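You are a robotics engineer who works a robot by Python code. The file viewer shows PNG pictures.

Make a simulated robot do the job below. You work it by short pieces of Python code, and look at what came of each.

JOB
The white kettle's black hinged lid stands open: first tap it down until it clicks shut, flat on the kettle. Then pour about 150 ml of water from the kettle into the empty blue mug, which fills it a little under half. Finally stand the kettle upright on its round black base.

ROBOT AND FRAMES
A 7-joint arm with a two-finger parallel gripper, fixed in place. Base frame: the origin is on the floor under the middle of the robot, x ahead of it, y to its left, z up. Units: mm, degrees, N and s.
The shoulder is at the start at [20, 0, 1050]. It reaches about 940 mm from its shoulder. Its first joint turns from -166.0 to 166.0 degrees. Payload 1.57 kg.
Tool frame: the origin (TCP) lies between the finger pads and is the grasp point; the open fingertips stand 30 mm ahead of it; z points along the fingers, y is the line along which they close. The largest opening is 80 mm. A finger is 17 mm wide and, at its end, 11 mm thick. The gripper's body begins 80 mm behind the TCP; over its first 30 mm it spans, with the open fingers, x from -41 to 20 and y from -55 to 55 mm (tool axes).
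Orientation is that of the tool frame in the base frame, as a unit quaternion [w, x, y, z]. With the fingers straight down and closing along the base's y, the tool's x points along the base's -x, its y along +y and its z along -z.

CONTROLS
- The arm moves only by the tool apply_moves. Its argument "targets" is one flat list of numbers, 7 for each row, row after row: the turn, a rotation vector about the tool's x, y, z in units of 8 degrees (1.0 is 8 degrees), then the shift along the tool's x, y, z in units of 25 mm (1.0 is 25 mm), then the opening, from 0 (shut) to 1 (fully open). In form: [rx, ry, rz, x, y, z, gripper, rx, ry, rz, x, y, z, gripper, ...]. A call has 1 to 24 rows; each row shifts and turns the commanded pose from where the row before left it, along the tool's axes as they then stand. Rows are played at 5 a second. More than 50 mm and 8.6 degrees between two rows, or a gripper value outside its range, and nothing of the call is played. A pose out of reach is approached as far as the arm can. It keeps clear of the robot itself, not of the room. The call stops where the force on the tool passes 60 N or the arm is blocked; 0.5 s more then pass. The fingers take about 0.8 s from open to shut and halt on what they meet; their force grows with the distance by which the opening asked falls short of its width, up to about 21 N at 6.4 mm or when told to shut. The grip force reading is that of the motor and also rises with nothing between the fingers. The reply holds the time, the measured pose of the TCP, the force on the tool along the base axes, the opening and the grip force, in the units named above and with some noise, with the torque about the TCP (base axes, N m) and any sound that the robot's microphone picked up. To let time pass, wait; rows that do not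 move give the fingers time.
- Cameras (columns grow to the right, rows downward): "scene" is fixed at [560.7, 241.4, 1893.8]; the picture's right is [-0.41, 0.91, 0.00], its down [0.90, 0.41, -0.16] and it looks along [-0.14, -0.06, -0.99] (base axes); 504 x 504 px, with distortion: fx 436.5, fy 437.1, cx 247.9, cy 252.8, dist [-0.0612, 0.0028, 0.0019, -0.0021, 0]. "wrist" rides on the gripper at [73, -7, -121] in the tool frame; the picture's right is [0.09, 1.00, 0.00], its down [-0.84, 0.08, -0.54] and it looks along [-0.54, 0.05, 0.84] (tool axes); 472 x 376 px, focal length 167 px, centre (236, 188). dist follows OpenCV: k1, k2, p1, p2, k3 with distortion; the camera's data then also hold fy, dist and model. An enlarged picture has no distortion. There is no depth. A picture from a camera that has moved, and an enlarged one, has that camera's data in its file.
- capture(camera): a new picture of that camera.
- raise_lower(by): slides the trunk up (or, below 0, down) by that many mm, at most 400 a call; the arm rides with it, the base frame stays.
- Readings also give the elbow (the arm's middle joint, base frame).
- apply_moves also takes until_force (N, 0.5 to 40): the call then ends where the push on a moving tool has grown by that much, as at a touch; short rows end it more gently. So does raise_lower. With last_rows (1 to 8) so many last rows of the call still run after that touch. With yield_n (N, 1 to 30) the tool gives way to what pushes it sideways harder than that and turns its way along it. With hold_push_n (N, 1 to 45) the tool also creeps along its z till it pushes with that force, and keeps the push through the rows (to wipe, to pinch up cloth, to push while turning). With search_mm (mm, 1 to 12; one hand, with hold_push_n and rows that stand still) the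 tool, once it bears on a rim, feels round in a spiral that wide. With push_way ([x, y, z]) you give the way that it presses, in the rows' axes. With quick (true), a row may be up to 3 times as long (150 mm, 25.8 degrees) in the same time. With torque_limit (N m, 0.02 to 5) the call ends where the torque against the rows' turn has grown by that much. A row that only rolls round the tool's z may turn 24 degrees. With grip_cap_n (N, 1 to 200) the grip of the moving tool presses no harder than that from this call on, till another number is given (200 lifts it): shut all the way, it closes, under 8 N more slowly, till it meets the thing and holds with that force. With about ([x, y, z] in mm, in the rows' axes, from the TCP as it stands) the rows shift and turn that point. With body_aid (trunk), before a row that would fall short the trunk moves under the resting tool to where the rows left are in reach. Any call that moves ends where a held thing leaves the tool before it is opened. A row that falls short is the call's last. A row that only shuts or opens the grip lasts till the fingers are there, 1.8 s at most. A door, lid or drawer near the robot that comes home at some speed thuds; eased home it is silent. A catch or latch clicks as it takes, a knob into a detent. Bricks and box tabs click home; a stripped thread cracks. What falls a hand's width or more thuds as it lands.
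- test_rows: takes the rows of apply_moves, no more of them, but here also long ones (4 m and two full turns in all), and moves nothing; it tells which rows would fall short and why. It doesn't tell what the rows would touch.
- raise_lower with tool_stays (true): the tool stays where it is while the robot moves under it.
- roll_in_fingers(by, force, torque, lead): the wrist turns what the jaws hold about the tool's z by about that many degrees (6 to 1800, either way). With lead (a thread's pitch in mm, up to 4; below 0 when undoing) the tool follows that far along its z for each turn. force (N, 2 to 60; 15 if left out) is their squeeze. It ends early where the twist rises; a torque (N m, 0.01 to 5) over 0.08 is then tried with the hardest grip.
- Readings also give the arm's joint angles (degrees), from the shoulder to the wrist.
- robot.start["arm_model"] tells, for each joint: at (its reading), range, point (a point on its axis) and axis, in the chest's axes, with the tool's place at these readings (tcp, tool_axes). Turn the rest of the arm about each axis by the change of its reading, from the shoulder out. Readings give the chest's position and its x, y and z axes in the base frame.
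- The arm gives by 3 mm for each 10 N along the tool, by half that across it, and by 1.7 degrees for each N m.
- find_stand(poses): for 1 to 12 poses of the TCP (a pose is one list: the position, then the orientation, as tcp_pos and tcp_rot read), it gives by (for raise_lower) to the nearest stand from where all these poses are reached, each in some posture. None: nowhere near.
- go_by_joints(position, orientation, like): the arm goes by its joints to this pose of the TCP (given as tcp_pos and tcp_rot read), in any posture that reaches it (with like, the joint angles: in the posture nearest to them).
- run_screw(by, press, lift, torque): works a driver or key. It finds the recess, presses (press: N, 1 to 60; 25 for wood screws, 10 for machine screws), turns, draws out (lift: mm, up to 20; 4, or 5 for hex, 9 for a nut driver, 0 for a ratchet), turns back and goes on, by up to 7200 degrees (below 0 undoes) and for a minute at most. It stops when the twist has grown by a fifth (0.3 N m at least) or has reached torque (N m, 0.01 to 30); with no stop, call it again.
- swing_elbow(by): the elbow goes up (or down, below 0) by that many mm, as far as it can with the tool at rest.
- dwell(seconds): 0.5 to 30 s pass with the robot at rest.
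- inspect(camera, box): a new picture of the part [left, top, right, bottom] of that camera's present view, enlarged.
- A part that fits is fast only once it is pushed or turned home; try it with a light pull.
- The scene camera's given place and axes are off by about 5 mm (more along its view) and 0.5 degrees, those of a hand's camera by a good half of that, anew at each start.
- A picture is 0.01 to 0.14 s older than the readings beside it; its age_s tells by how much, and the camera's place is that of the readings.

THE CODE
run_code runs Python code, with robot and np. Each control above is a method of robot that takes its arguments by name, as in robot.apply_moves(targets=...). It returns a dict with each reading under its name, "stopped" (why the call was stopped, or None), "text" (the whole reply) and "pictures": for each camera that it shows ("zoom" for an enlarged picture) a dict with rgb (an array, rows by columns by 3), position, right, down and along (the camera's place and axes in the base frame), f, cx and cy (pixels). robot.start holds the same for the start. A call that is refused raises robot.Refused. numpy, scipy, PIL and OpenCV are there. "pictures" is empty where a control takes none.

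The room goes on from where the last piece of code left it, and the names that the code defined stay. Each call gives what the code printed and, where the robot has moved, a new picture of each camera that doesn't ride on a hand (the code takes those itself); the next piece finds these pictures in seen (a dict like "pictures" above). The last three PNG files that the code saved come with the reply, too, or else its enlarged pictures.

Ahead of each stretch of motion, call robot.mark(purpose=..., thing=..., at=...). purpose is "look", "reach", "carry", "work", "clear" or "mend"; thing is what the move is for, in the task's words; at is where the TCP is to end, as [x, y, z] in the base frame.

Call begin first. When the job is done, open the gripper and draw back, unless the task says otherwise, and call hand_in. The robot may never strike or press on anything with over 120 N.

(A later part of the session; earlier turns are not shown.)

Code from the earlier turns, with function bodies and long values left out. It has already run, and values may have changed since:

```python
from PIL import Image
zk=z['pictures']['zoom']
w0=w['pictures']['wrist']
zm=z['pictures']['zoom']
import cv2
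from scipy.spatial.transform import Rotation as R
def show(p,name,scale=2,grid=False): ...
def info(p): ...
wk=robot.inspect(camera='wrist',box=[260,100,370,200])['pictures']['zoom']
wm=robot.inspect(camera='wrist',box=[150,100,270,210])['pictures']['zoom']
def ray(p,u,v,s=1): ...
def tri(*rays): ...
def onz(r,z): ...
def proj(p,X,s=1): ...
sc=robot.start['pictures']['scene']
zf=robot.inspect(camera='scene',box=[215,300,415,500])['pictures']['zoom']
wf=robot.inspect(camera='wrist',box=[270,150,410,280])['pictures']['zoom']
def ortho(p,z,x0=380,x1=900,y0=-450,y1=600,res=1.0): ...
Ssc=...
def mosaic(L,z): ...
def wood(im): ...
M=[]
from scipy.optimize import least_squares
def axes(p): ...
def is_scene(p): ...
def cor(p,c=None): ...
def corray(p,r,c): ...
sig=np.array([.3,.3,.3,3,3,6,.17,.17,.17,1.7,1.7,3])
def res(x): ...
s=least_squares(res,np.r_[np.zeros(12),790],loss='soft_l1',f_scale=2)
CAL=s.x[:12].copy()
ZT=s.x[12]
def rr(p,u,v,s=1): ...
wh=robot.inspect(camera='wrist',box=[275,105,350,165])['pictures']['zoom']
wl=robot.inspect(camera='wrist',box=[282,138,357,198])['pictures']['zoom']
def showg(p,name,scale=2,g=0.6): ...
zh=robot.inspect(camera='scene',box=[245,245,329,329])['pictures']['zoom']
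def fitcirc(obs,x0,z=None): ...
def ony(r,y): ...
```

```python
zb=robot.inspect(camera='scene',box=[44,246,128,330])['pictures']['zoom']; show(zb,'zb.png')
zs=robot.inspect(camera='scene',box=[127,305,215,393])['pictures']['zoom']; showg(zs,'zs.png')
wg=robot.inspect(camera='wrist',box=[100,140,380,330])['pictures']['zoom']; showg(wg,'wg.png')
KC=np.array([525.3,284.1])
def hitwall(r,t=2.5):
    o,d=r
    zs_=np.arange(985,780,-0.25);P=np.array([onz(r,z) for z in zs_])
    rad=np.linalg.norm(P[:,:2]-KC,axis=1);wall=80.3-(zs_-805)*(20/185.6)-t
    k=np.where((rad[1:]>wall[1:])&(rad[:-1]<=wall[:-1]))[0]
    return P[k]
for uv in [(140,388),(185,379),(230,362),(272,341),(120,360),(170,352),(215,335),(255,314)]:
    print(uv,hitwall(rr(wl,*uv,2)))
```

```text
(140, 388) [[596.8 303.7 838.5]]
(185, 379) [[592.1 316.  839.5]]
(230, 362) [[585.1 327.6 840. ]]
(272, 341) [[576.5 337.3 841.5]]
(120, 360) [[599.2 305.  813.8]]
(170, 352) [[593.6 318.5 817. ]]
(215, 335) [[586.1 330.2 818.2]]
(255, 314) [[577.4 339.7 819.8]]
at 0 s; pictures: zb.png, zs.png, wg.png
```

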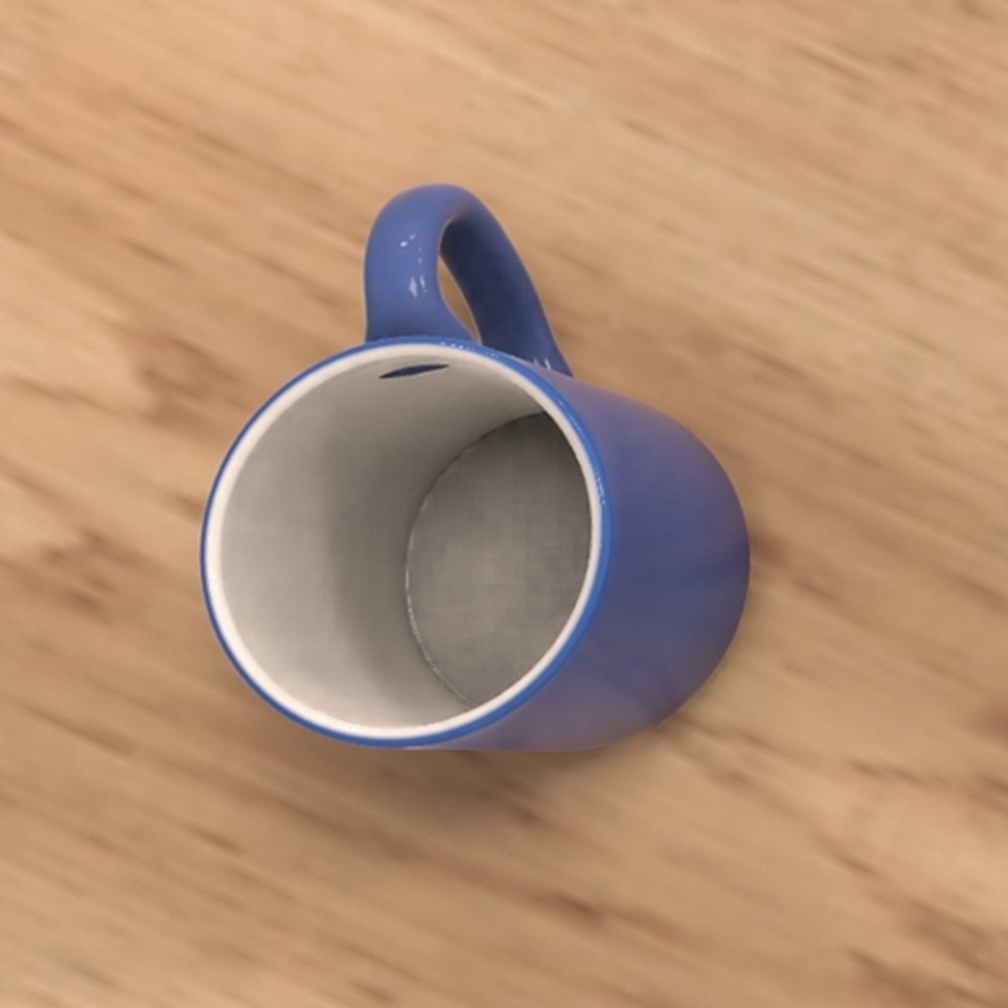

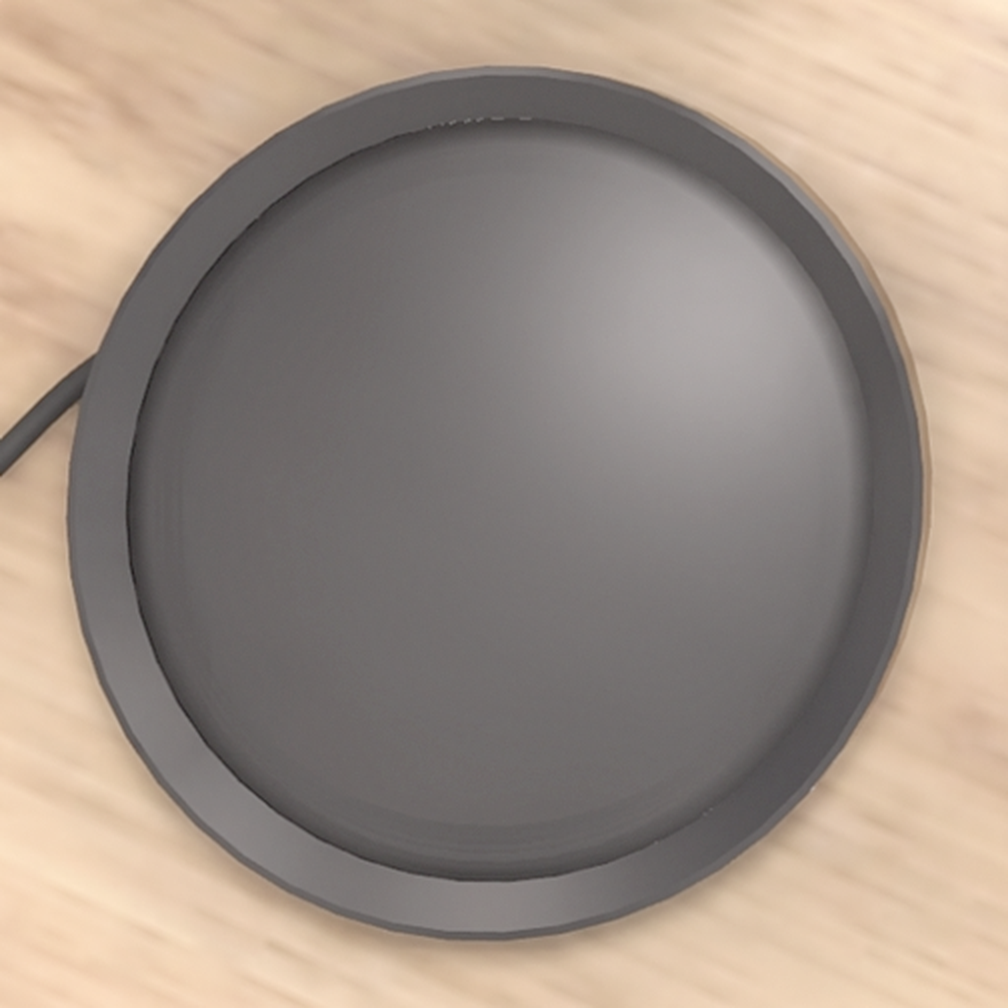

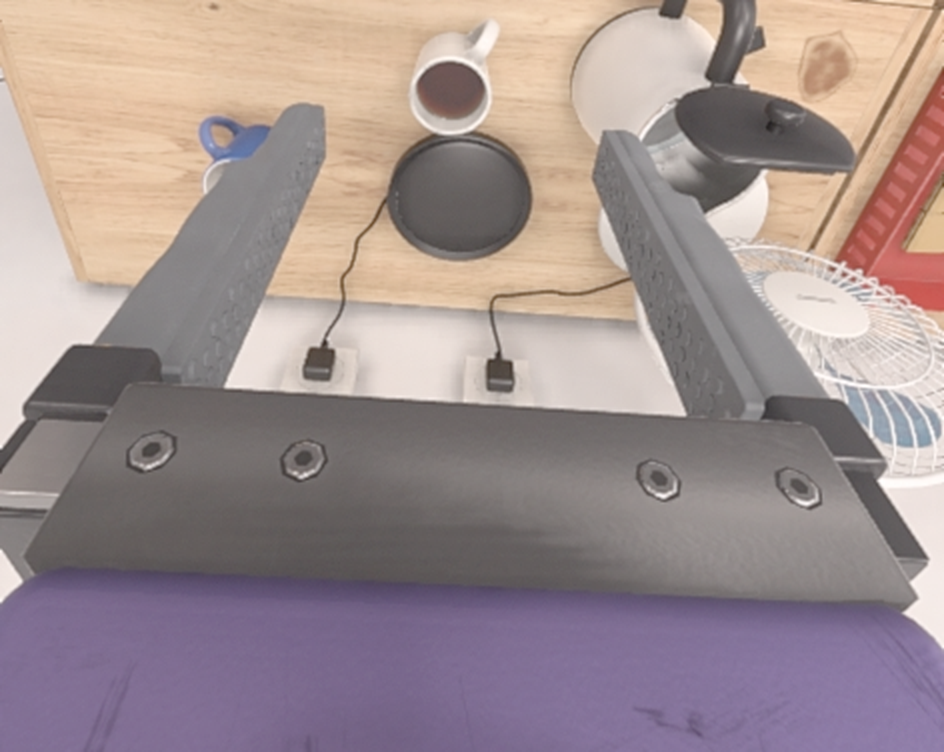

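```python
mug_rim=[(zb,2,[(200,555),(218,478),(270,398),(340,353),(420,337),(500,352),(570,403),(606,480),(609,560),(580,640),(520,706),(450,742),(390,748),(310,728),(245,677),(212,617)]),(wm,2,[(130,535),(136,509),(150,491),(178,482)])]
print('mug rim',fitcirc(mug_rim,[660,-150,40,890]))
for z in (880,885,890,895): print(z,fitcirc(mug_rim[:1],[660,-150,40],z)[0])
print('mug bottom',fitcirc([(zb,2,[(700,445),(735,500),(750,570),(738,635),(700,695),(650,731),(600,747)])],[660,-150,40],ZT+3))
print('mug floor',fitcirc([(zb,2,[(540,412),(480,438),(435,484),(410,540),(407,595),(425,655),(470,705)])],[660,-150,40],ZT+6))
bo=[(zs,2,[(68,510),(100,350),(190,205),(330,102),(500,66),(680,105),(820,215),(922,480),(880,690),(760,843),(620,922),(480,939),(320,903),(170,790),(95,660)]),(wm,2,[(505,565),(520,620),(580,673),(650,689),(730,672),(785,620),(800,565)])]
bi=[(zs,2,[(128,510),(160,360),(260,215),(400,135),(520,120),(870,480),(810,705),(710,812),(600,866),(480,881),(330,843),(210,745),(145,620)]),(wm,2,[(523,560),(781,566),(650,671),(560,636),(740,643)])]
print('base outer',fitcirc(bo,[700,96,92,810]))
print('base inner',fitcirc(bi,[700,96,82,810]))
# finger geometry in tool frame from wrist cam
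def Q(q): return R.from_quat([q[1],q[2],q[3],q[0]])
def toq(r):
    q=r.as_quat();return [q[3],q[0],q[1],q[2]]
P0=np.array(robot.start['tcp_pos']);R0=Q(robot.start['tcp_rot'])
for uv,y in [((608,132),40),((592,178),40),((750,398),40),((690,415),40),((325,108),-40),((327,155),-40),((180,372),-40),((225,385),-40)]:
    print(uv,R0.inv().apply(ony(rr(wg,*uv,2),P0[1]+y)-P0))
AM=robot.start['arm_model']
AX=np.array(AM['axis']);AX/=np.linalg.norm(AX,axis=1)[:,None];PT=np.array(AM['point']);AT=np.array(AM['at']);RG=np.array(AM['range'])
CH=np.array(robot.start['chest position'])
def rod(a,t):
    K=np.array([[0,-a[2],a[1]],[a[2],0,-a[0]],[-a[1],a[0],0]]);return np.eye(3)+np.sin(t)*K+(1-np.cos(t))*K@K
def fk(q,dz=0):
    Rm=np.eye(3);t=CH+[0,0,dz];pts=[];ax=[]
    for i in range(7):
        pts.append(Rm@PT[i]+t);ax.append(Rm@AX[i])
        Ri=rod(AX[i],np.radians(q[i]-AT[i]));t=t+Rm@(PT[i]-Ri@PT[i]);Rm=Rm@Ri
    return Rm@np.array(AM['tcp'])+t,Rm@np.array(AM['tool_axes']).T,np.array(pts),np.array(ax)
print(fk(AT)[:3])
```

```text
mug rim (array([ 658.5, -144.9,   40. ,  890.3]), array([ 0.3, -0.3, -0. , -0.1, -0.1,  0.2,  0.5, -0.1, -0.3, -0.3, -0.1,
        0.4,  0.1, -0.1, -0.1, -0. , -0. , -0.2,  0.6, -0.4]))
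880 [ 659.5 -148.8   40.4]
885 [ 659.1 -146.9   40.2]
890 [ 658.6 -145.    40. ]
895 [ 658.1 -143.    39.8]
mug bottom (array([ 659.6, -144.4,   37. ]), array([ 0.3, -0.4, -0.2,  0.1,  0.3,  0.1, -0.2]))
mug floor (array([ 658.8, -145.8,   34.4]), array([-0.1,  0.1,  0. ,  0.1, -0.1,  0. ,  0. ]))
base outer (array([696.1,  95.9,  90.6, 815.9]), array([ 0.2,  0.1,  0.4,  0.8,  0.1, -0.2, -0.8, -0.3,  0.5,  0.6,  0.9,
       -0.2, -0.5, -0.6, -0.3, -0.3,  0.3, -0.2, -0.5,  0.6, -0. , -0.5]))
base inner (array([696.1,  95.9,  79.4, 810.6]), array([ 0.1, -0.3,  0.3,  0.4, -0.1, -0.7,  0.1,  0.4,  0.3, -0. , -0.1,
       -0.2, -0.2,  0.5, -0.4, -0. , -0.6,  0.6]))
(608, 132) [12.3 40.  22.5]
(592, 178) [-4.5 40.1 26.4]
(750, 398) [ 12.8  39.9 -68.9]
(690, 415) [ -3.6  39.9 -59.1]
(325, 108) [  8.1 -39.9  31.8]
(327, 155) [ -7.1 -39.9  32.1]
(180, 372) [  9.  -40.1 -67.5]
(225, 385) [ -7.4 -40.1 -55.8]
(array([ 404.9,   69.6, 1293.4]), array([[-1.,  0.,  0.],
       [ 0.,  1.,  0.],
       [ 0.,  0., -1.]]), array([[  19.2,   -0.4,  900.2],
       [  19.2,   -0.4, 1050.2],
       [  25.8,    0.3, 1158. ],
       [  76.7,    8.5, 1407.3],
       [ 176.5,   27. , 1466.7],
       [ 404.9,   69.7, 1518.4],
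       [ 404.9,   69.7, 1448.4]]))
at 0 s; pictures: none, as the robot has not moved
```

```python
# retained volume vs tilt
g=np.mgrid[-80:80:1.5,-80:80:1.5,21:196:1.5].reshape(3,-1).T+0.75
g=g[np.hypot(g[:,0],g[:,1])<77.8-(g[:,2]-11)*20/185.6]
def vol(th,lip):
    t=np.radians(th);return ((g[:,2]*np.cos(t)-g[:,0]*np.sin(t))<lip[1]*np.cos(t)-lip[0]*np.sin(t)).sum()*1.5**3/1000
for th in range(64,96,3): print(th,[round(vol(th,l)) for l in [(80,196),(62,150),(58,196)]])
def Rz(a): return R.from_euler('z',a,degrees=True)
def Ry(a): return R.from_euler('y',a,degrees=True)
def Rt(yaw,pitch,up=False):
    r=Rz(yaw)*Ry(90+pitch)
    return r*Rz(180) if up else r
def ik(P,Rr,q,dz=0,n=60):
    q=q.copy();Rm=Rr.as_matrix()
    for it in range(n):
        p,Rc,pts,ax=fk(q,dz)
        e=np.r_[(P-p)/300,R.from_matrix(Rm@Rc.T).as_rotvec()]
        if np.linalg.norm(e)<1e-4:break
        J=np.r_[np.cross(ax,p-pts).T/300,ax.T]
        dq=J.T@np.linalg.solve(J@J.T+1e-4*np.eye(6),e)
        q=np.clip(q+np.degrees(dq)*min(1,0.2/np.abs(dq).max()),RG[:,0],RG[:,1])
    return q,np.linalg.norm(e)*300
def interp(A,B,n):
    rv=(A[1].inv()*B[1]).as_rotvec()
    return [(A[0]+(B[0]-A[0])*t,A[1]*R.from_rotvec(rv*t)) for t in np.linspace(0,1,n+1)[1:]]
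def rows_of(start,poses,grip):
    out=[];p,r=start
    gs=np.broadcast_to(grip,(len(poses),))
    for (P,Rr),gg in zip(poses,gs):
        out+=list(np.degrees((r.inv()*Rr).as_rotvec())/8)+list(r.inv().apply(P-p)/25)+[float(gg)];p,r=P,Rr
    return [float(x) for x in out]
MUG=np.array([658.7,-145,890.]);BASE=np.array([696.1,95.9,810.])
LIP=np.array([81,0,196.])
for al in (30,40):
 for yaw in (-20,-40,-60):
    tcpK=np.array([-79,0,64])-30*np.array([np.cos(np.radians(al)),0,-np.sin(np.radians(al))])
    def kp(pos,yw,th,ref=np.zeros(3)):
        Rk=Rz(yw)*Ry(th);return (np.array(pos)+Rk.apply(tcpK-ref),Rk*Rt(0,al))
    W=[(np.array([430,284,1110.]),Rt(0,50)),(np.array([520,284,1030.]),Rt(0,60)),kp([525,284,794],0,0),kp([525,284,910],0,0),kp([560,-60,910],yaw,0),kp(MUG+[0,0,50],yaw,65,LIP),kp(MUG+[0,0,25],yaw,80,LIP),kp(MUG+[0,0,25],yaw,90,LIP),kp([560,-60,910],yaw,0),kp(BASE,-30,0)]
    q=AT.copy();cur=(P0,R0);print('al',al,'yaw',yaw)
    for Wp in W:
        for P,Rr in interp(cur,Wp,10): q,e=ik(P,Rr,q)
        cur=Wp;print(Wp[0],q.round(0),round(e,1),fk(q)[2][3].round(0))
    print(robot.test_rows(targets=rows_of((P0,R0),W,0.5))['text'])
```

```text
64 [572, 503, 974]
67 [456, 433, 844]
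70 [351, 368, 721]
73 [257, 307, 603]
76 [176, 251, 493]
79 [107, 200, 390]
82 [53, 152, 295]
85 [16, 109, 209]
88 [0, 71, 132]
91 [0, 38, 66]
94 [0, 13, 18]
al 30 yaw -20
[ 430.  284. 1110.] [-23.   4.  25. 113. -46.  44.  76.] 0.0 [  68.   37. 1407.]
[ 520.  284. 1030.] [-18.  22.  23. 100. -41.  42.  65.] 0.0 [ 174.   65. 1371.]
[420. 284. 873.] [ -48.   36.    7.  132. -119.   57.  165.] 0.0 [ 179.  181. 1319.]
[420. 284. 989.] [ -47.   17.    7.  132. -105.   48.  144.] 0.0 [ 112.  107. 1383.]
[461.4 -24.1 989. ] [ -21.    7.  -12.  147. -139.   38.  163.] 6.1 [  98.   22. 1403.]
[ 485.2  -81.9 1059.1] [ -3.  20. -17.  92.   7.  74.   5.] 0.0 [ 175.   -3. 1377.]
[ 520.1  -94.5 1077.8] [  3.  36. -16.  67.  10.  99.   3.] 0.0 [ 257.  -21. 1322.]
[ 548.8 -105.  1101. ] [ 13.  51.   1.  36.   3. 115.   9.] 46.4 [ 315.  -69. 1247.]
[461.4 -24.1 989. ] [ -12.    7.   -3.  147. -138.   39.  161.] 6.1 [  99.   15. 1403.]
[605.2 148.4 889. ] [ -28.   44.    4.  106. -100.   52.  144.] 0.0 [ 263.  129. 1284.]
would fall short: row 5, 8 (row 5: joint 4 at its end (1 is at the shoulder); short by 78.0 mm and 5.0 degrees; another posture of the arm reaches the last pose; with body_aid the robot looks for a place from which the rows are in reach)
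al 30 yaw -40
[ 430.  284. 1110.] [-23.   4.  25. 113. -46.  44.  76.] 0.0 [  68.   37. 1407.]
[ 520.  284. 1030.] [-18.  22.  23. 100. -41.  42.  65.] 0.0 [ 174.   65. 1371.]
[420. 284. 873.] [ -48.   36.    7.  132. -119.   57.  165.] 0.0 [ 179.  181. 1319.]
[420. 284. 989.] [ -47.   17.    7.  132. -105.   48.  144.] 0.0 [ 112.  107. 1383.]
[479.6   7.5 989. ] [-30.  16.  -8. 134. -96.  49. 145.] 0.0 [ 137.   62. 1387.]
[ 517.3  -26.3 1059.1] [ 4. 23. -1. 87.  3. 74. 35.] 0.0 [ 192.  -13. 1368.]
[ 545.7  -50.2 1077.8] [10. 37.  1. 64. 10. 97. 30.] 0.0 [ 259.  -42. 1318.]
[ 569.1  -69.8 1101. ] [ 15.  51.   9.  37.  10. 115.  34.] 18.7 [ 313.  -76. 1247.]
[479.6   7.5 989. ] [-28.  16.  -6. 134. -96.  50. 145.] 0.0 [ 138.   60. 1387.]
[605.2 148.4 889. ] [-32.  44.  -2. 106. -98.  49. 145.] 0.0 [ 254.  144. 1285.]
would fall short: row 8 (row 8: joint 6 at its end (1 is at the shoulder); short by 4.0 mm and 1.0 degrees; another posture of the arm reaches the last pose; with body_aid the robot looks for a place from which the rows are in reach)
al 30 yaw -60
[ 430.  284. 1110.] [-23.   4.  25. 113. -46.  44.  76.] 0.0 [  68.   37. 1407.]
[ 520.  284. 1030.] [-18.  22.  23. 100. -41.  42.  65.] 0.0 [ 174.   65. 1371.]
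[420. 284. 873.] [ -48.   36.    7.  132. -119.   57.  165.] 0.0 [ 179.  181. 1319.]
[420. 284. 989.] [ -47.   17.    7.  132. -105.   48.  144.] 0.0 [ 112.  107. 1383.]
[507.5  30.9 989. ] [-32.  27.  -6. 115. -71.  63. 136.] 0.0 [ 187.   99. 1355.]
[ 566.4   14.9 1059.1] [ 7. 30. 10. 76. -1. 77. 62.] 0.0 [ 230.  -20. 1344.]
[ 584.9  -17.2 1077.8] [14. 40. 13. 58.  8. 93. 56.] 0.0 [ 273.  -57. 1302.]
[ 600.2  -43.7 1101. ] [ 17.  52.  14.  36.  13. 111.  56.] 0.0 [ 314.  -82. 1244.]
[507.5  30.9 989. ] [-34.  27.  -8. 115. -70.  62. 136.] 0.0 [ 185.  105. 1354.]
[605.2 148.4 889. ] [-37.  44.  -8. 106. -96.  45. 145.] 0.0 [ 244.  160. 1284.]
every row is in reach
al 40 yaw -20
[ 430.  284. 1110.] [-23.   4.  25. 113. -46.  44.  76.] 0.0 [  68.   37. 1407.]
[ 520.  284. 1030.] [-18.  22.  23. 100. -41.  42.  65.] 0.0 [ 174.   65. 1371.]
[423.  284.  877.3] [ -45.   31.    7.  130. -112.   43.  154.] 0.0 [ 170.  156. 1340.]
[423.  284.  993.3] [-45.  14.   7. 128. -89.  38. 126.] 0.0 [ 103.   89. 1391.]
[464.2 -25.1 993.3] [ -21.    4.  -14.  142. -121.   23.  142.] 0.0 [  77.   12. 1407.]
[ 490.   -83.6 1058.2] [  2.  27. -13.  83.   7.  86.   4.] 0.0 [ 213.  -16. 1355.]
[ 524.5  -96.2 1075.6] [  7.  44. -12.  55.  10. 112.   4.] 0.0 [ 292.  -40. 1285.]
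[ 552.8 -106.4 1098. ] [ 13.  69.   9.   2.  -1. 115.  12.] 167.3 [ 360.  -76. 1145.]
[464.2 -25.1 993.3] [-164.   40.  106.    2.   98.   67.  172.] 1416.2 [-206.   28. 1332.]
[607.8 146.9 893.3] [-164.   72.  127.    2.  121.   83.  172.] 1452.1 [-311.   64. 1183.]
would fall short: row 8, 9 (row 8: joint 6 at its end (1 is at the shoulder); short by 30.0 mm and 8.0 degrees; another posture of the arm reaches the last pose; with body_aid the robot looks for a place from which the rows are in reach)
al 40 yaw -40
[ 430.  284. 1110.] [-23.   4.  25. 113. -46.  44.  76.] 0.0 [  68.   37. 1407.]
[ 520.  284. 1030.] [-18.  22.  23. 100. -41.  42.  65.] 0.0 [ 174.   65. 1371.]
[423.  284.  877.3] [ -45.   31.    7.  130. -112.   43.  154.] 0.0 [ 170.  156. 1340.]
[423.  284.  993.3] [-45.  14.   7. 128. -89.  38. 126.] 0.0 [ 103.   89. 1391.]
[481.9   5.6 993.3] [-27.  12.  -9. 131. -82.  40. 128.] 0.0 [ 120.   46. 1395.]
[ 521.2  -29.6 1058.2] [ 7. 29.  1. 79.  8. 85. 32.] 0.0 [ 224.  -27. 1347.]
[ 549.3  -53.2 1075.6] [ 12.  44.   2.  54.  13. 108.  31.] 0.0 [ 290.  -59. 1283.]
[ 572.4  -72.5 1098. ] [ 15.  70.  29.   2.  -2. 115.  43.] 130.4 [ 361.  -74. 1143.]
[481.9   5.6 993.3] [-164.   14.   68.    2.   35.  115.  172.] 1215.5 [ -85.   -5. 1397.]
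[607.8 146.9 893.3] [ 147.  118.   19.    2.  -21.   98. -172.] 1203.2 [-228. -174.  851.]
would fall short: row 8 (row 8: joint 6 at its end (1 is at the shoulder); short by 24.0 mm and 7.0 degrees; another posture of the arm reaches the last pose; with body_aid the robot looks for a place from which the rows are in reach)
al 40 yaw -60
[ 430.  284. 1110.] [-23.   4.  25. 113. -46.  44.  76.] 0.0 [  68.   37. 1407.]
[ 520.  284. 1030.] [-18.  22.  23. 100. -41.  42.  65.] 0.0 [ 174.   65. 1371.]
[423.  284.  877.3] [ -45.   31.    7.  130. -112.   43.  154.] 0.0 [ 170.  156. 1340.]
[423.  284.  993.3] [-45.  14.   7. 128. -89.  38. 126.] 0.0 [ 103.   89. 1391.]
[509.   28.3 993.3] [-29.  23.  -6. 113. -61.  57. 125.] 0.0 [ 174.   81. 1367.]
[ 569.    10.4 1058.2] [10. 35. 10. 70.  7. 84. 57.] 0.0 [ 250.  -34. 1327.]
[ 587.3  -21.4 1075.6] [ 16.  46.  12.  51.  15. 102.  55.] 0.0 [ 295.  -73. 1273.]
[ 602.3  -47.4 1098. ] [ 19.  66.  32.  14.   7. 115.  64.] 51.5 [ 348.  -92. 1169.]
[509.   28.3 993.3] [-14.  23.  11. 113. -67.  62. 128.] 0.0 [ 188.   50. 1366.]
[607.8 146.9 893.3] [-19.  41.  11. 103. -90.  47. 130.] 0.0 [ 267.   93. 1297.]
would fall short: row 8 (row 8: joint 6 at its end (1 is at the shoulder); short by 8.0 mm and 2.0 degrees; another posture of the arm reaches the last pose; with body_aid the robot looks for a place from which the rows are in reach)
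at 0 s; pictures: scene
```

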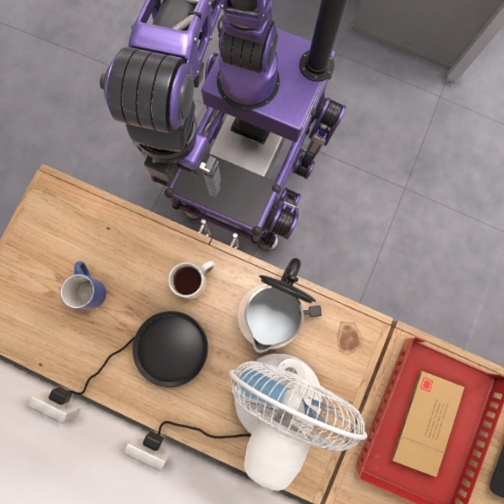

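```python
from scipy.special import comb
CMD=(P0.copy(),R0)
LOG=[]
def st(o):
    r=Q(o['tcp_rot']);z=r.apply([0,0,1]);y=r.apply([0,1,0]);yaw=np.degrees(np.arctan2(-y[0],y[1]))
    f=np.array([np.cos(np.radians(yaw)),np.sin(np.radians(yaw)),0]);pit=np.degrees(np.arctan2(-z[2],z@f))
    print('t',o['clock'],'pos',o['tcp_pos'],'yaw %.1f pitch %.1f roll %.1f'%(yaw,pit,np.degrees(np.arcsin(y[2]))),'F',o['contact_force'],'M',o['moment'],'w',o['grip_width'],o['gripper_force'],'stop',o['stopped'])
def go(poses,grip,**kw):
    global CMD,last
    last=robot.apply_moves(targets=rows_of(CMD,poses,grip),**kw)
    LOG.append(last)
    CMD=poses[-1] if not last['stopped'] else (np.array(last['tcp_pos']),Q(last['tcp_rot']))
    st(last);return last
def ease(n):
    t=np.linspace(0,1,n+1)[1:];return t*t*(3-2*t)
def bez(C,t):
    C=np.array(C,float);n=len(C)-1
    return sum(comb(n,i)*t**i*(1-t)**(n-i)*C[i] for i in range(n+1))
def steps(poses,start=None):
    a=np.array(rows_of(CMD if start is None else start,poses,0)).reshape(-1,7)
    return round(np.linalg.norm(a[:,:3],axis=1).max()*8,1),round(np.linalg.norm(a[:,3:6],axis=1).max()*25,1)
KY=0.8;HG=np.array([462.3,283.4,994.8])
def lidpose(phi,gap=0,pitch=50,rad=80):
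    f=np.radians(phi);e=Rz(KY).apply([np.cos(f),0,np.sin(f)]);n=Rz(KY).apply([-np.sin(f),0,np.cos(f)])
    r=Rt(KY,pitch);tip=HG+rad*e+(6.5+gap+8.5*abs(r.apply([1,0,0])@n))*n
    return tip-30*r.apply([0,0,1]),r
Pe,Re=lidpose(81,14)
rv=(R0.inv()*Re).as_rotvec()
ts=ease(13)
poses=[(bez([P0,[390,230,1250],Pe-70*Re.apply([0,0,1]),Pe],t),R0*R.from_rotvec(rv*t)) for t in ts]
print(Pe,steps(poses))
print(robot.test_rows(targets=rows_of(CMD,poses,0.55))['text'])
robot.mark(purpose='reach',thing="kettle's lid",at=Pe.tolist())
o=go(poses,1-0.45*ts)
print(o['text'],o['pictures'].keys())
w1=robot.capture(camera='wrist')['pictures']['wrist'];show(w1,'w1.png')
w1z=robot.inspect(camera='wrist',box=[130,0,350,220])['pictures']['zoom'];showg(w1z,'w1z.png')
```

```text
[ 429.8  282.9 1100.9] (np.float64(4.6), np.float64(38.5))
every row is in reach
t 6.4 pos [429.6, 284.9, 1100.7] yaw 0.6 pitch 49.9 roll 0.3 F [-0.4, -0.7, 0.3] M [-0.01, 0.0, 0.01] w 43.2 0.0 stop None
clock: 6.4
tcp_pos: [429.6, 284.9, 1100.7]
tcp_rot: [0.343, -0.004, 0.939, 0.004]
contact_force: [-0.4, -0.7, 0.3]
moment: [-0.01, 0.0, 0.01]
grip_width: 43.2
gripper_force: 0.0
joint angles: [-158.0, -13.5, -103.2, 114.1, -60.6, 51.2, 86.5]
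elbow: [117.6, -3.2, 1396.1]
joints allow a turn about the tool's z of: [90.0, -260.0]
trunk travel left (down, up): [-65.0, 50.0]
chest position: [-0.8, -0.4, 1050.2]
chest axes: [[1.0, 0.0, 0.0], [0.0, 1.0, 0.0], [0.0, 0.0, 1.0]] dict_keys([])
at 6 s; pictures: scene, w1.png, w1z.png
```

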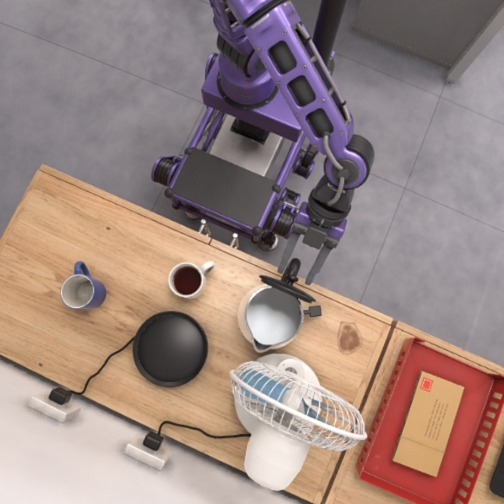

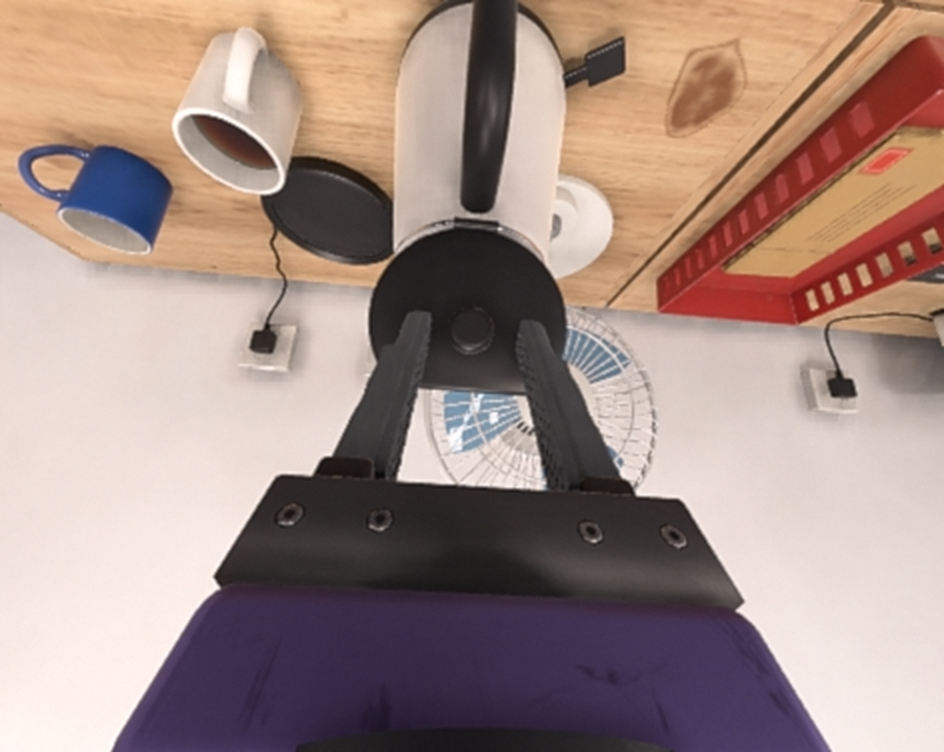

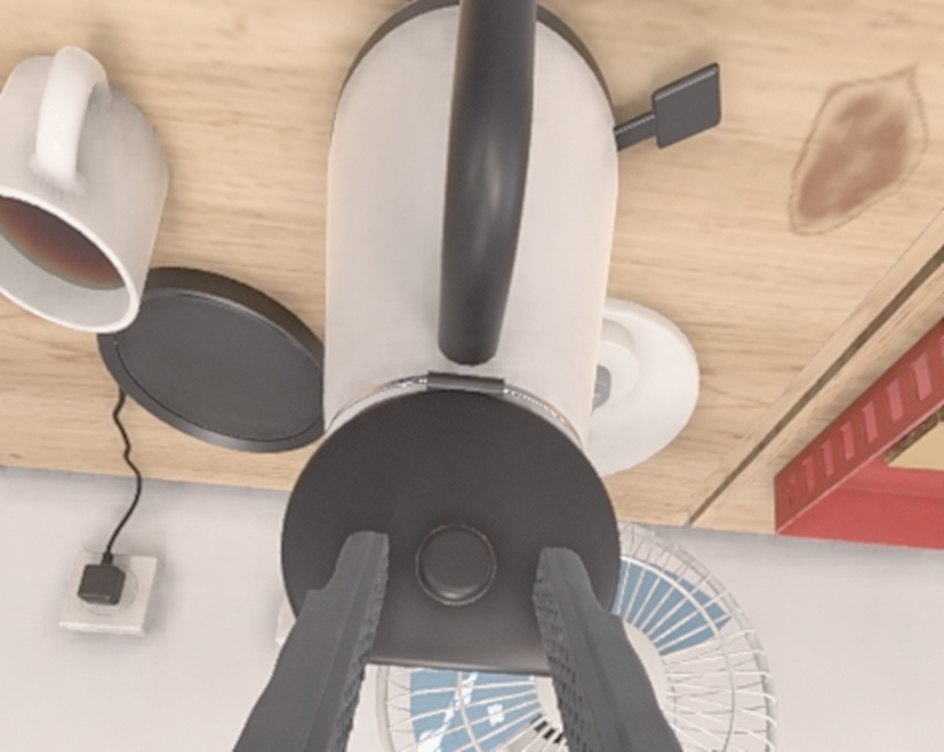

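```python
al=40
tcpK=np.array([-79,0,64])-30*np.array([np.cos(np.radians(al)),0,-np.sin(np.radians(al))])
def kp(pos,yw,th,ref=np.zeros(3)):
    Rk=Rz(yw)*Ry(th);return (np.array(pos)+Rk.apply(tcpK-ref),Rk*Rt(0,al))
for yaw in (-30,-45):
    W=[lidpose(40),lidpose(0),(np.array([410,283,1040.]),Rt(0,45)),kp([525,284,794],0,0),kp([525,284,910],0,0),kp([570,-60,910],yaw,20),kp(MUG+[0,0,50],yaw,65,LIP),kp(MUG+[0,0,25],yaw,75,LIP),kp(MUG+[0,0,25],yaw,82,LIP),kp([570,-60,910],yaw,20),kp(BASE,-30,0)]
    print(robot.test_rows(targets=rows_of(CMD,W,0.5))['text'])
print('knob',tri(rr(zk,590,280,2),rr(wk,607,418,2),rr(w1z,456,562,2)))
print('hinge',tri(rr(wh,526,548,2),rr(w1z,466,383,2)))
print('switch',tri(rr(zk,836,529,2),rr(wk,556,234,2),rr(w1z,719,63,2)))
w1m=robot.inspect(camera='wrist',box=[0,50,100,135])['pictures']['zoom'];showg(w1m,'w1m.png',g=0.8)
w1b=robot.inspect(camera='wrist',box=[120,70,210,140])['pictures']['zoom'];showg(w1b,'w1b.png')
z1=robot.inspect(camera='scene',box=[255,215,345,305])['pictures']['zoom']; showg(z1,'z1.png',g=0.8)
```

```text
would fall short: row 4, 5 (row 4: joint 1 at its end (1 is at the shoulder); short by 113.0 mm and 3.0 degrees; another posture of the arm reaches the last pose; with body_aid the robot looks for a place from which the rows are in reach)
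would fall short: row 4, 5 (row 4: joint 1 at its end (1 is at the shoulder); short by 113.0 mm and 3.0 degrees; another posture of the arm reaches the last pose; with body_aid the robot looks for a place from which the rows are in reach)
knob (array([ 450.1,  282.7, 1074.2]), [0.7, 1.2, 0.8])
hinge (array([461.4, 281.9, 999.8]), [1.0, 1.0])
switch (array([452.7, 385.1, 821.8]), [1.3, 1.1, 1.3])
at 6 s; pictures: scene, w1m.png, w1b.png, z1.png
```

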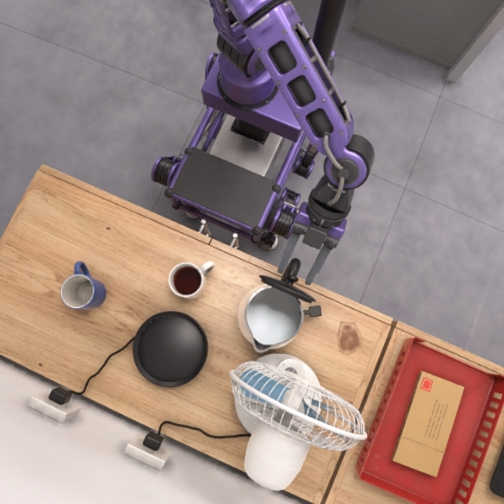

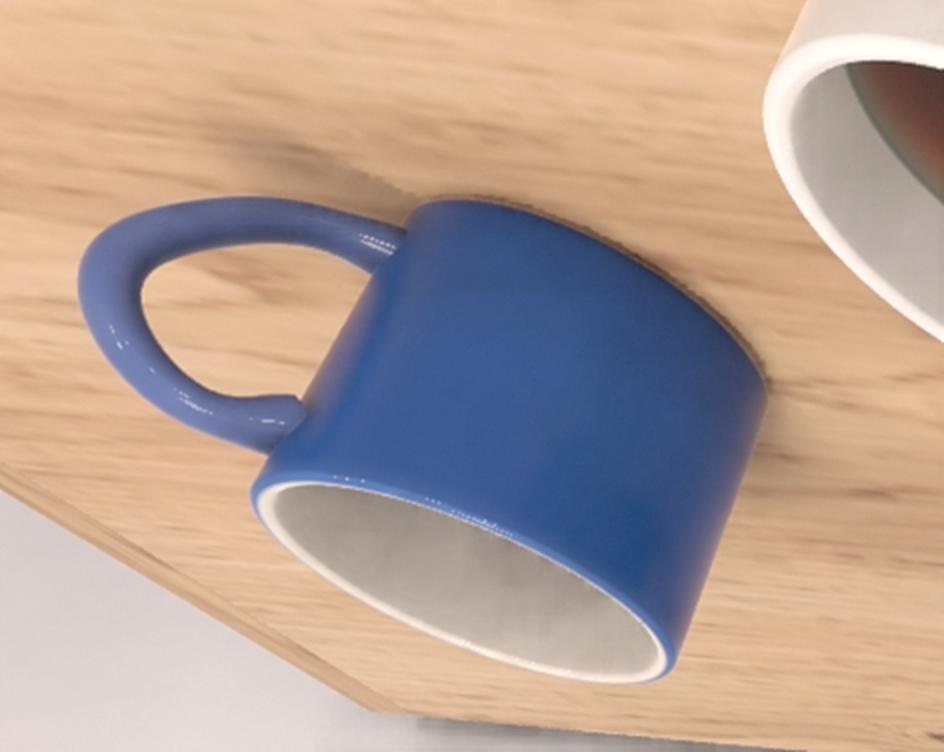

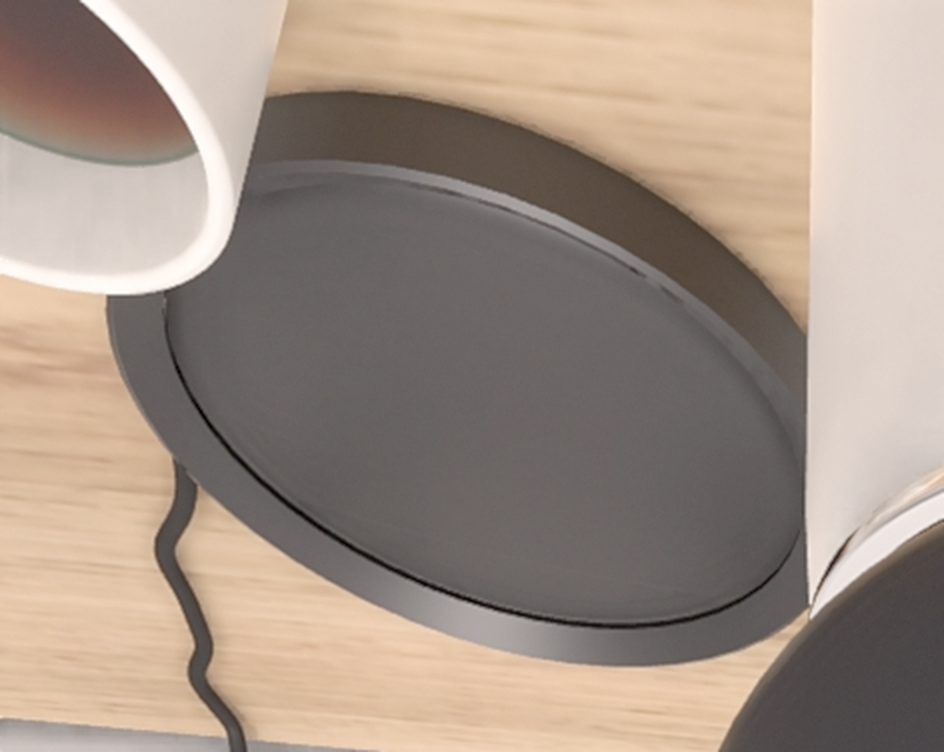

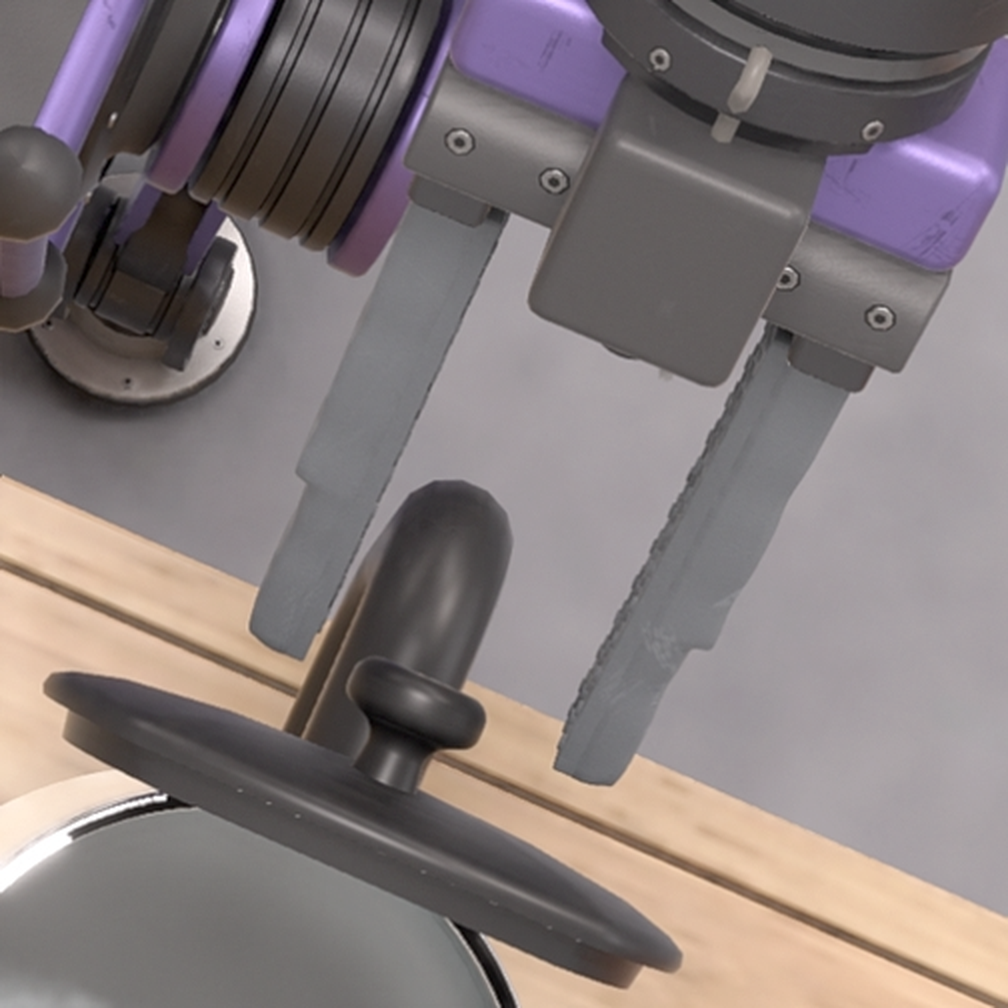

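```python
P1=np.array(o['tcp_pos']);R1=Q(o['tcp_rot'])
Sw1=[robot.inspect(camera='wrist',box=b)['pictures']['zoom'] for b in ([0,0,130,110],[90,0,230,115],[280,0,420,120])]
def match(LA,LB,z):
    LA=[cor(p) for p in LA];LB=[cor(p) for p in LB]
    a=mosaic(LA,z);b=mosaic(LB,z)
    ga=cv2.cvtColor(a,cv2.COLOR_RGB2GRAY).astype(np.float32);gb=cv2.cvtColor(b,cv2.COLOR_RGB2GRAY).astype(np.float32)
    wa,wb=wood(a),wood(b)
    ga=cv2.GaussianBlur(ga,(0,0),1.2)-cv2.GaussianBlur(ga,(0,0),8);gb=cv2.GaussianBlur(gb,(0,0),1.2)-cv2.GaussianBlur(gb,(0,0),8)
    out=[]
    for i in range(40,480,25):
      for j in range(45,1005,30):
        h=22;s=12
        if wa[i-h-8:i+h+8,j-h-8:j+h+8].mean()<0.97 or wb[i-h-8:i+h+8,j-h-8:j+h+8].mean()<0.97: continue
        r=cv2.matchTemplate(gb[i-h-s:i+h+s,j-h-s:j+h+s],ga[i-h:i+h,j-h:j+h],cv2.TM_CCOEFF_NORMED)
        k=np.unravel_index(r.argmax(),r.shape)
        if r.max()<0.85 or min(k)==0 or max(k)==2*s: continue
        cy=r[k[0],k[1]-1]+r[k[0],k[1]+1]-2*r[k];cx=r[k[0]-1,k[1]]+r[k[0]+1,k[1]]-2*r[k]
        if abs(cy)<0.01: continue
        di=k[0]-s+0.5*(r[k[0]-1,k[1]]-r[k[0]+1,k[1]])/cx;dj=k[1]-s+0.5*(r[k[0],k[1]-1]-r[k[0],k[1]+1])/cy
        Pa=np.array([380+i,-450+j,z]);Pb=Pa+[di,dj,0]
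        out.append((proj(LA[0],Pa)[0],proj(LB[0],Pb)[0]))
    return out
M1=match(Ssc,Sw1,798.);print(len(M1))
PTS=[[(zk,590,280),(wk,607,418),(w1z,456,562)],[(wh,526,548),(w1z,466,383)],[(zk,836,529),(wk,556,234),(w1z,719,63)],[(zk,846,617),(wk,564,281),(w1z,720,124)]]
mug_rim3=mug_rim+[(w1m,2,[(251,495),(268,533),(330,584),(420,632),(520,667),(620,684),(665,677),(676,660)])]
bo3=bo+[(w1b,2,[(107,315),(135,400),(200,487),(300,565),(440,632),(630,666),(740,648),(360,160),(500,187),(640,258),(760,357)])]
krim=[(zk,2,[(175,600),(186,530),(230,442),(300,381),(380,355),(650,478),(680,550),(686,620),(672,700),(636,772),(580,828),(188,700)]),(wl,2,[(93,322),(130,267),(180,218),(240,181),(572,460),(540,505),(480,553)])]
def rc(p,u,v,c,s=2): return ray(cor(p,c),u,v,s)
def toolplane(r,Pt,Rr,ax,val):
    o_=Rr.inv().apply(r[0]-Pt);d=Rr.inv().apply(r[1]);return o_+d*(val-o_[ax])/d[ax]
def res(x):
    r=list(x[:12]/sig)
    for ra,rb in M[::2]:
        d=onz(corray(sc,ra,x),x[12])-onz(corray(w0,rb,x),x[12]);r+=[d[0]/0.6,d[1]/1.2]
    A=cor(Ssc[0],x);B=cor(Sw1[0],x)
    for ua,ub in M1:
        d=onz(ray(A,*ua),x[12])-onz(ray(B,*ub),x[12]);r+=[d[0]/0.8,d[1]/1.5]
    for L in PTS:
        rs=[rc(p,u,v,x) for p,u,v in L];X,_=tri(*rs)
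        for o_,d in rs: r+=list(np.cross(X-o_,d)/0.7)
    for k,obs in enumerate((mug_rim3,bo3,krim)):
        c=x[13+4*k:17+4*k]
        for p,s_,L in obs:
            pc=cor(p,x);r+=[(np.linalg.norm(onz(ray(pc,u,v,2),c[3])[:2]-c[:2])-c[2])/0.8 for u,v in L]
    a=toolplane(rc(wg,608,132,x),P0,R0,2,29);b=toolplane(rc(wg,325,108,x),P0,R0,2,29);r.append((a[1]+b[1])/2/0.4)
    a=toolplane(rc(wg,592,178,x),P0,R0,2,29);b=toolplane(rc(wg,327,155,x),P0,R0,2,29);r.append((a[1]+b[1])/2/0.4)
    a=toolplane(rc(wg,152,452,x),P0,R0,0,20);b=toolplane(rc(wg,799,487,x),P0,R0,0,20);r.append((a[1]+b[1])/2/0.4)
    a=toolplane(rc(z1,303,659,x),P1,R1,2,30);b=toolplane(rc(z1,555,767,x),P1,R1,2,30);r.append((a[1]+b[1])/2/0.5)
    return np.array(r)
s=least_squares(res,np.r_[CAL,798,658,-145,40,892,696,96,90,820,525,284,60,994],loss='soft_l1',f_scale=2)
print(np.round(s.x,2).tolist(),np.sqrt(np.diag(np.linalg.inv(s.jac.T@s.jac))).round(2).tolist(),np.median(abs(s.fun)),s.fun[-4:])
CAL=s.x[:12].copy();ZT=s.x[12];X3=s.x.copy()
for L in PTS: print(tri(*[rr(p,u,v,2) for p,u,v in L]))
print(toolplane(rr(z1,303,659,2),P1,R1,2,30),toolplane(rr(z1,555,767,2),P1,R1,2,30))
for uv in [(608,132),(325,108),(592,178),(327,155)]: print(toolplane(rr(wg,*uv,2),P0,R0,1,40*np.sign(uv[0]-450)))
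bi3=bi+[(w1b,2,[(166,325),(200,412),(290,502),(440,587),(620,626),(740,605),(795,550)])]
print('base inner',fitcirc(bi3,[700,96,82,810]))
```

```text
32
[0.07, 0.0, 0.45, -0.09, -2.34, 2.12, -0.09, -0.28, 0.01, -0.67, 0.65, -5.91, 799.41, 654.51, -146.38, 39.89, 895.69, 692.84, 93.68, 90.51, 821.42, 523.38, 282.34, 60.2, 995.42] [0.12, 0.1, 0.08, 1.76, 1.96, 1.41, 0.07, 0.05, 0.07, 0.28, 0.81, 0.7, 1.26, 0.88, 1.07, 0.19, 1.26, 1.09, 0.64, 0.26, 1.25, 1.09, 0.51, 0.25, 1.21] 0.17725139088895503 [ 1.5 -0.2 -0.1 -1.1]
(array([ 448.4,  282. , 1075.7]), [0.2, 0.2, 0.3])
(array([460.5, 282. , 999.3]), [0.2, 0.2])
(array([450.7, 385.2, 821.8]), [0.4, 0.6, 0.6])
(array([471.9, 396.9, 822.6]), [0.3, 0.1, 0.3])
[ -3.  -23.4  30. ] [-3.1 22.3 30. ]
[13.2 40.  21.1]
[ 12.6 -40.   22.9]
[-4.  40.  25.2]
[ -2.1 -40.   22.9]
base inner (array([693.3,  93.9,  79.6, 814.1]), array([ 0.1, -0.2,  0.4,  0.5, -0. , -1.2, -0.4, -0.1, -0.2, -0.4, -0.3,
       -0.3, -0.2,  0.5, -0.5,  0.6, -0.2,  1. ,  0.1,  0.5, -0.9, -1.1,
        0.1,  1.4,  0.6]))
at 6 s; pictures: 041_zoom.png, 042_zoom.png, 043_zoom.png
```

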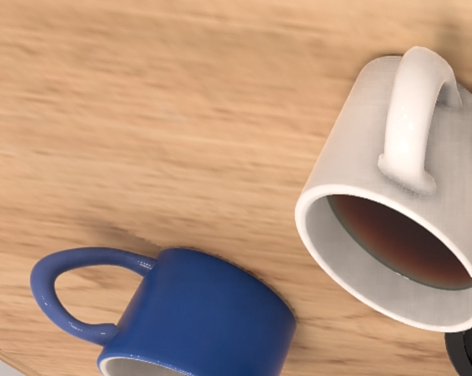

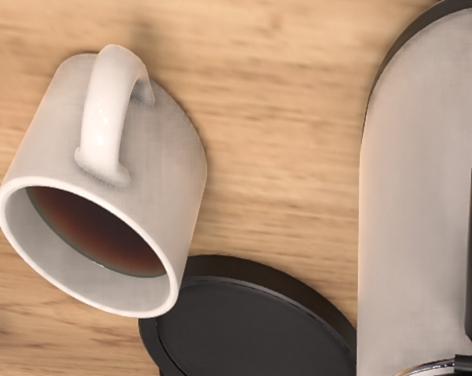

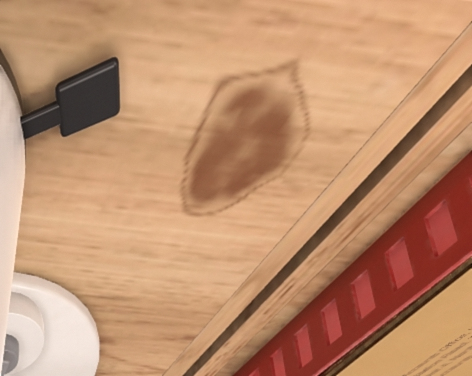

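```python
HG=np.array([460.5,282.0,999.3]);KC=np.array([523.4,282.4]);MUG=np.array([654.5,-146.4,895.7]);BASE=np.array([693.,93.8,814.])
print([toolplane(rr(z1,u,v,2),P1,R1,0,-41) for u,v in [(535,305),(718,383),(800,205)]])
poses=[lidpose(81,4)]+[lidpose(f) for f in np.linspace(77,-3,17)]
t=robot.test_rows(targets=rows_of(CMD,poses,0.55))['text'];print(t,steps(poses),poses[-1][0])
if t.startswith('every'):
    robot.mark(purpose='work',thing="kettle's lid",at=poses[-1][0].tolist())
    o=go(poses,0.55,until_force=3.5);print(o['text'])
    w2=robot.capture(camera='wrist')['pictures']['wrist'];show(w2,'w2.png')
    w2z=robot.inspect(camera='wrist',box=[130,50,350,240])['pictures']['zoom'];showg(w2z,'w2z.png')
```

```text
[array([-41. , -15. , -87.1]), array([-41. ,  13.9, -86.9]), array([ -41. ,   12.8, -121.6])]
every row is in reach (np.float64(0.0), np.float64(10.1)) [ 521.7  282.9 1030.4]
t 12.4 pos [521.8, 284.1, 1034.7] yaw 0.7 pitch 49.9 roll 0.2 F [-0.5, 0.3, 0.2] M [0.01, -0.03, 0.02] w 43.2 0.4 stop stopped in row 18: the force on the tool changed by as much as was asked; the commanded pose now lies on the row's line, as far along as the tool got
clock: 12.4
tcp_pos: [521.8, 284.1, 1034.7]
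tcp_rot: [0.343, -0.005, 0.939, 0.004]
contact_force: [-0.5, 0.3, 0.2]
moment: [0.01, -0.03, 0.02]
grip_width: 43.2
gripper_force: 0.4
joint angles: [-163.7, -42.0, -103.7, 106.9, -88.2, 63.8, 93.2]
elbow: [267.5, -36.5, 1308.5]
joints allow a turn about the tool's z of: [80.0, -260.0]
trunk travel left (down, up): [-64.0, 51.0]
chest position: [-0.8, -0.4, 1049.9]
chest axes: [[1.0, 0.0, 0.0], [0.0, 1.0, 0.0], [0.0, 0.0, 1.0]]
heard: click
stopped in row 18: the force on the tool changed by as much as was asked; the commanded pose now lies on the row's line, as far along as the tool got
at 12 s; pictures: scene, w2.png, w2z.png
```

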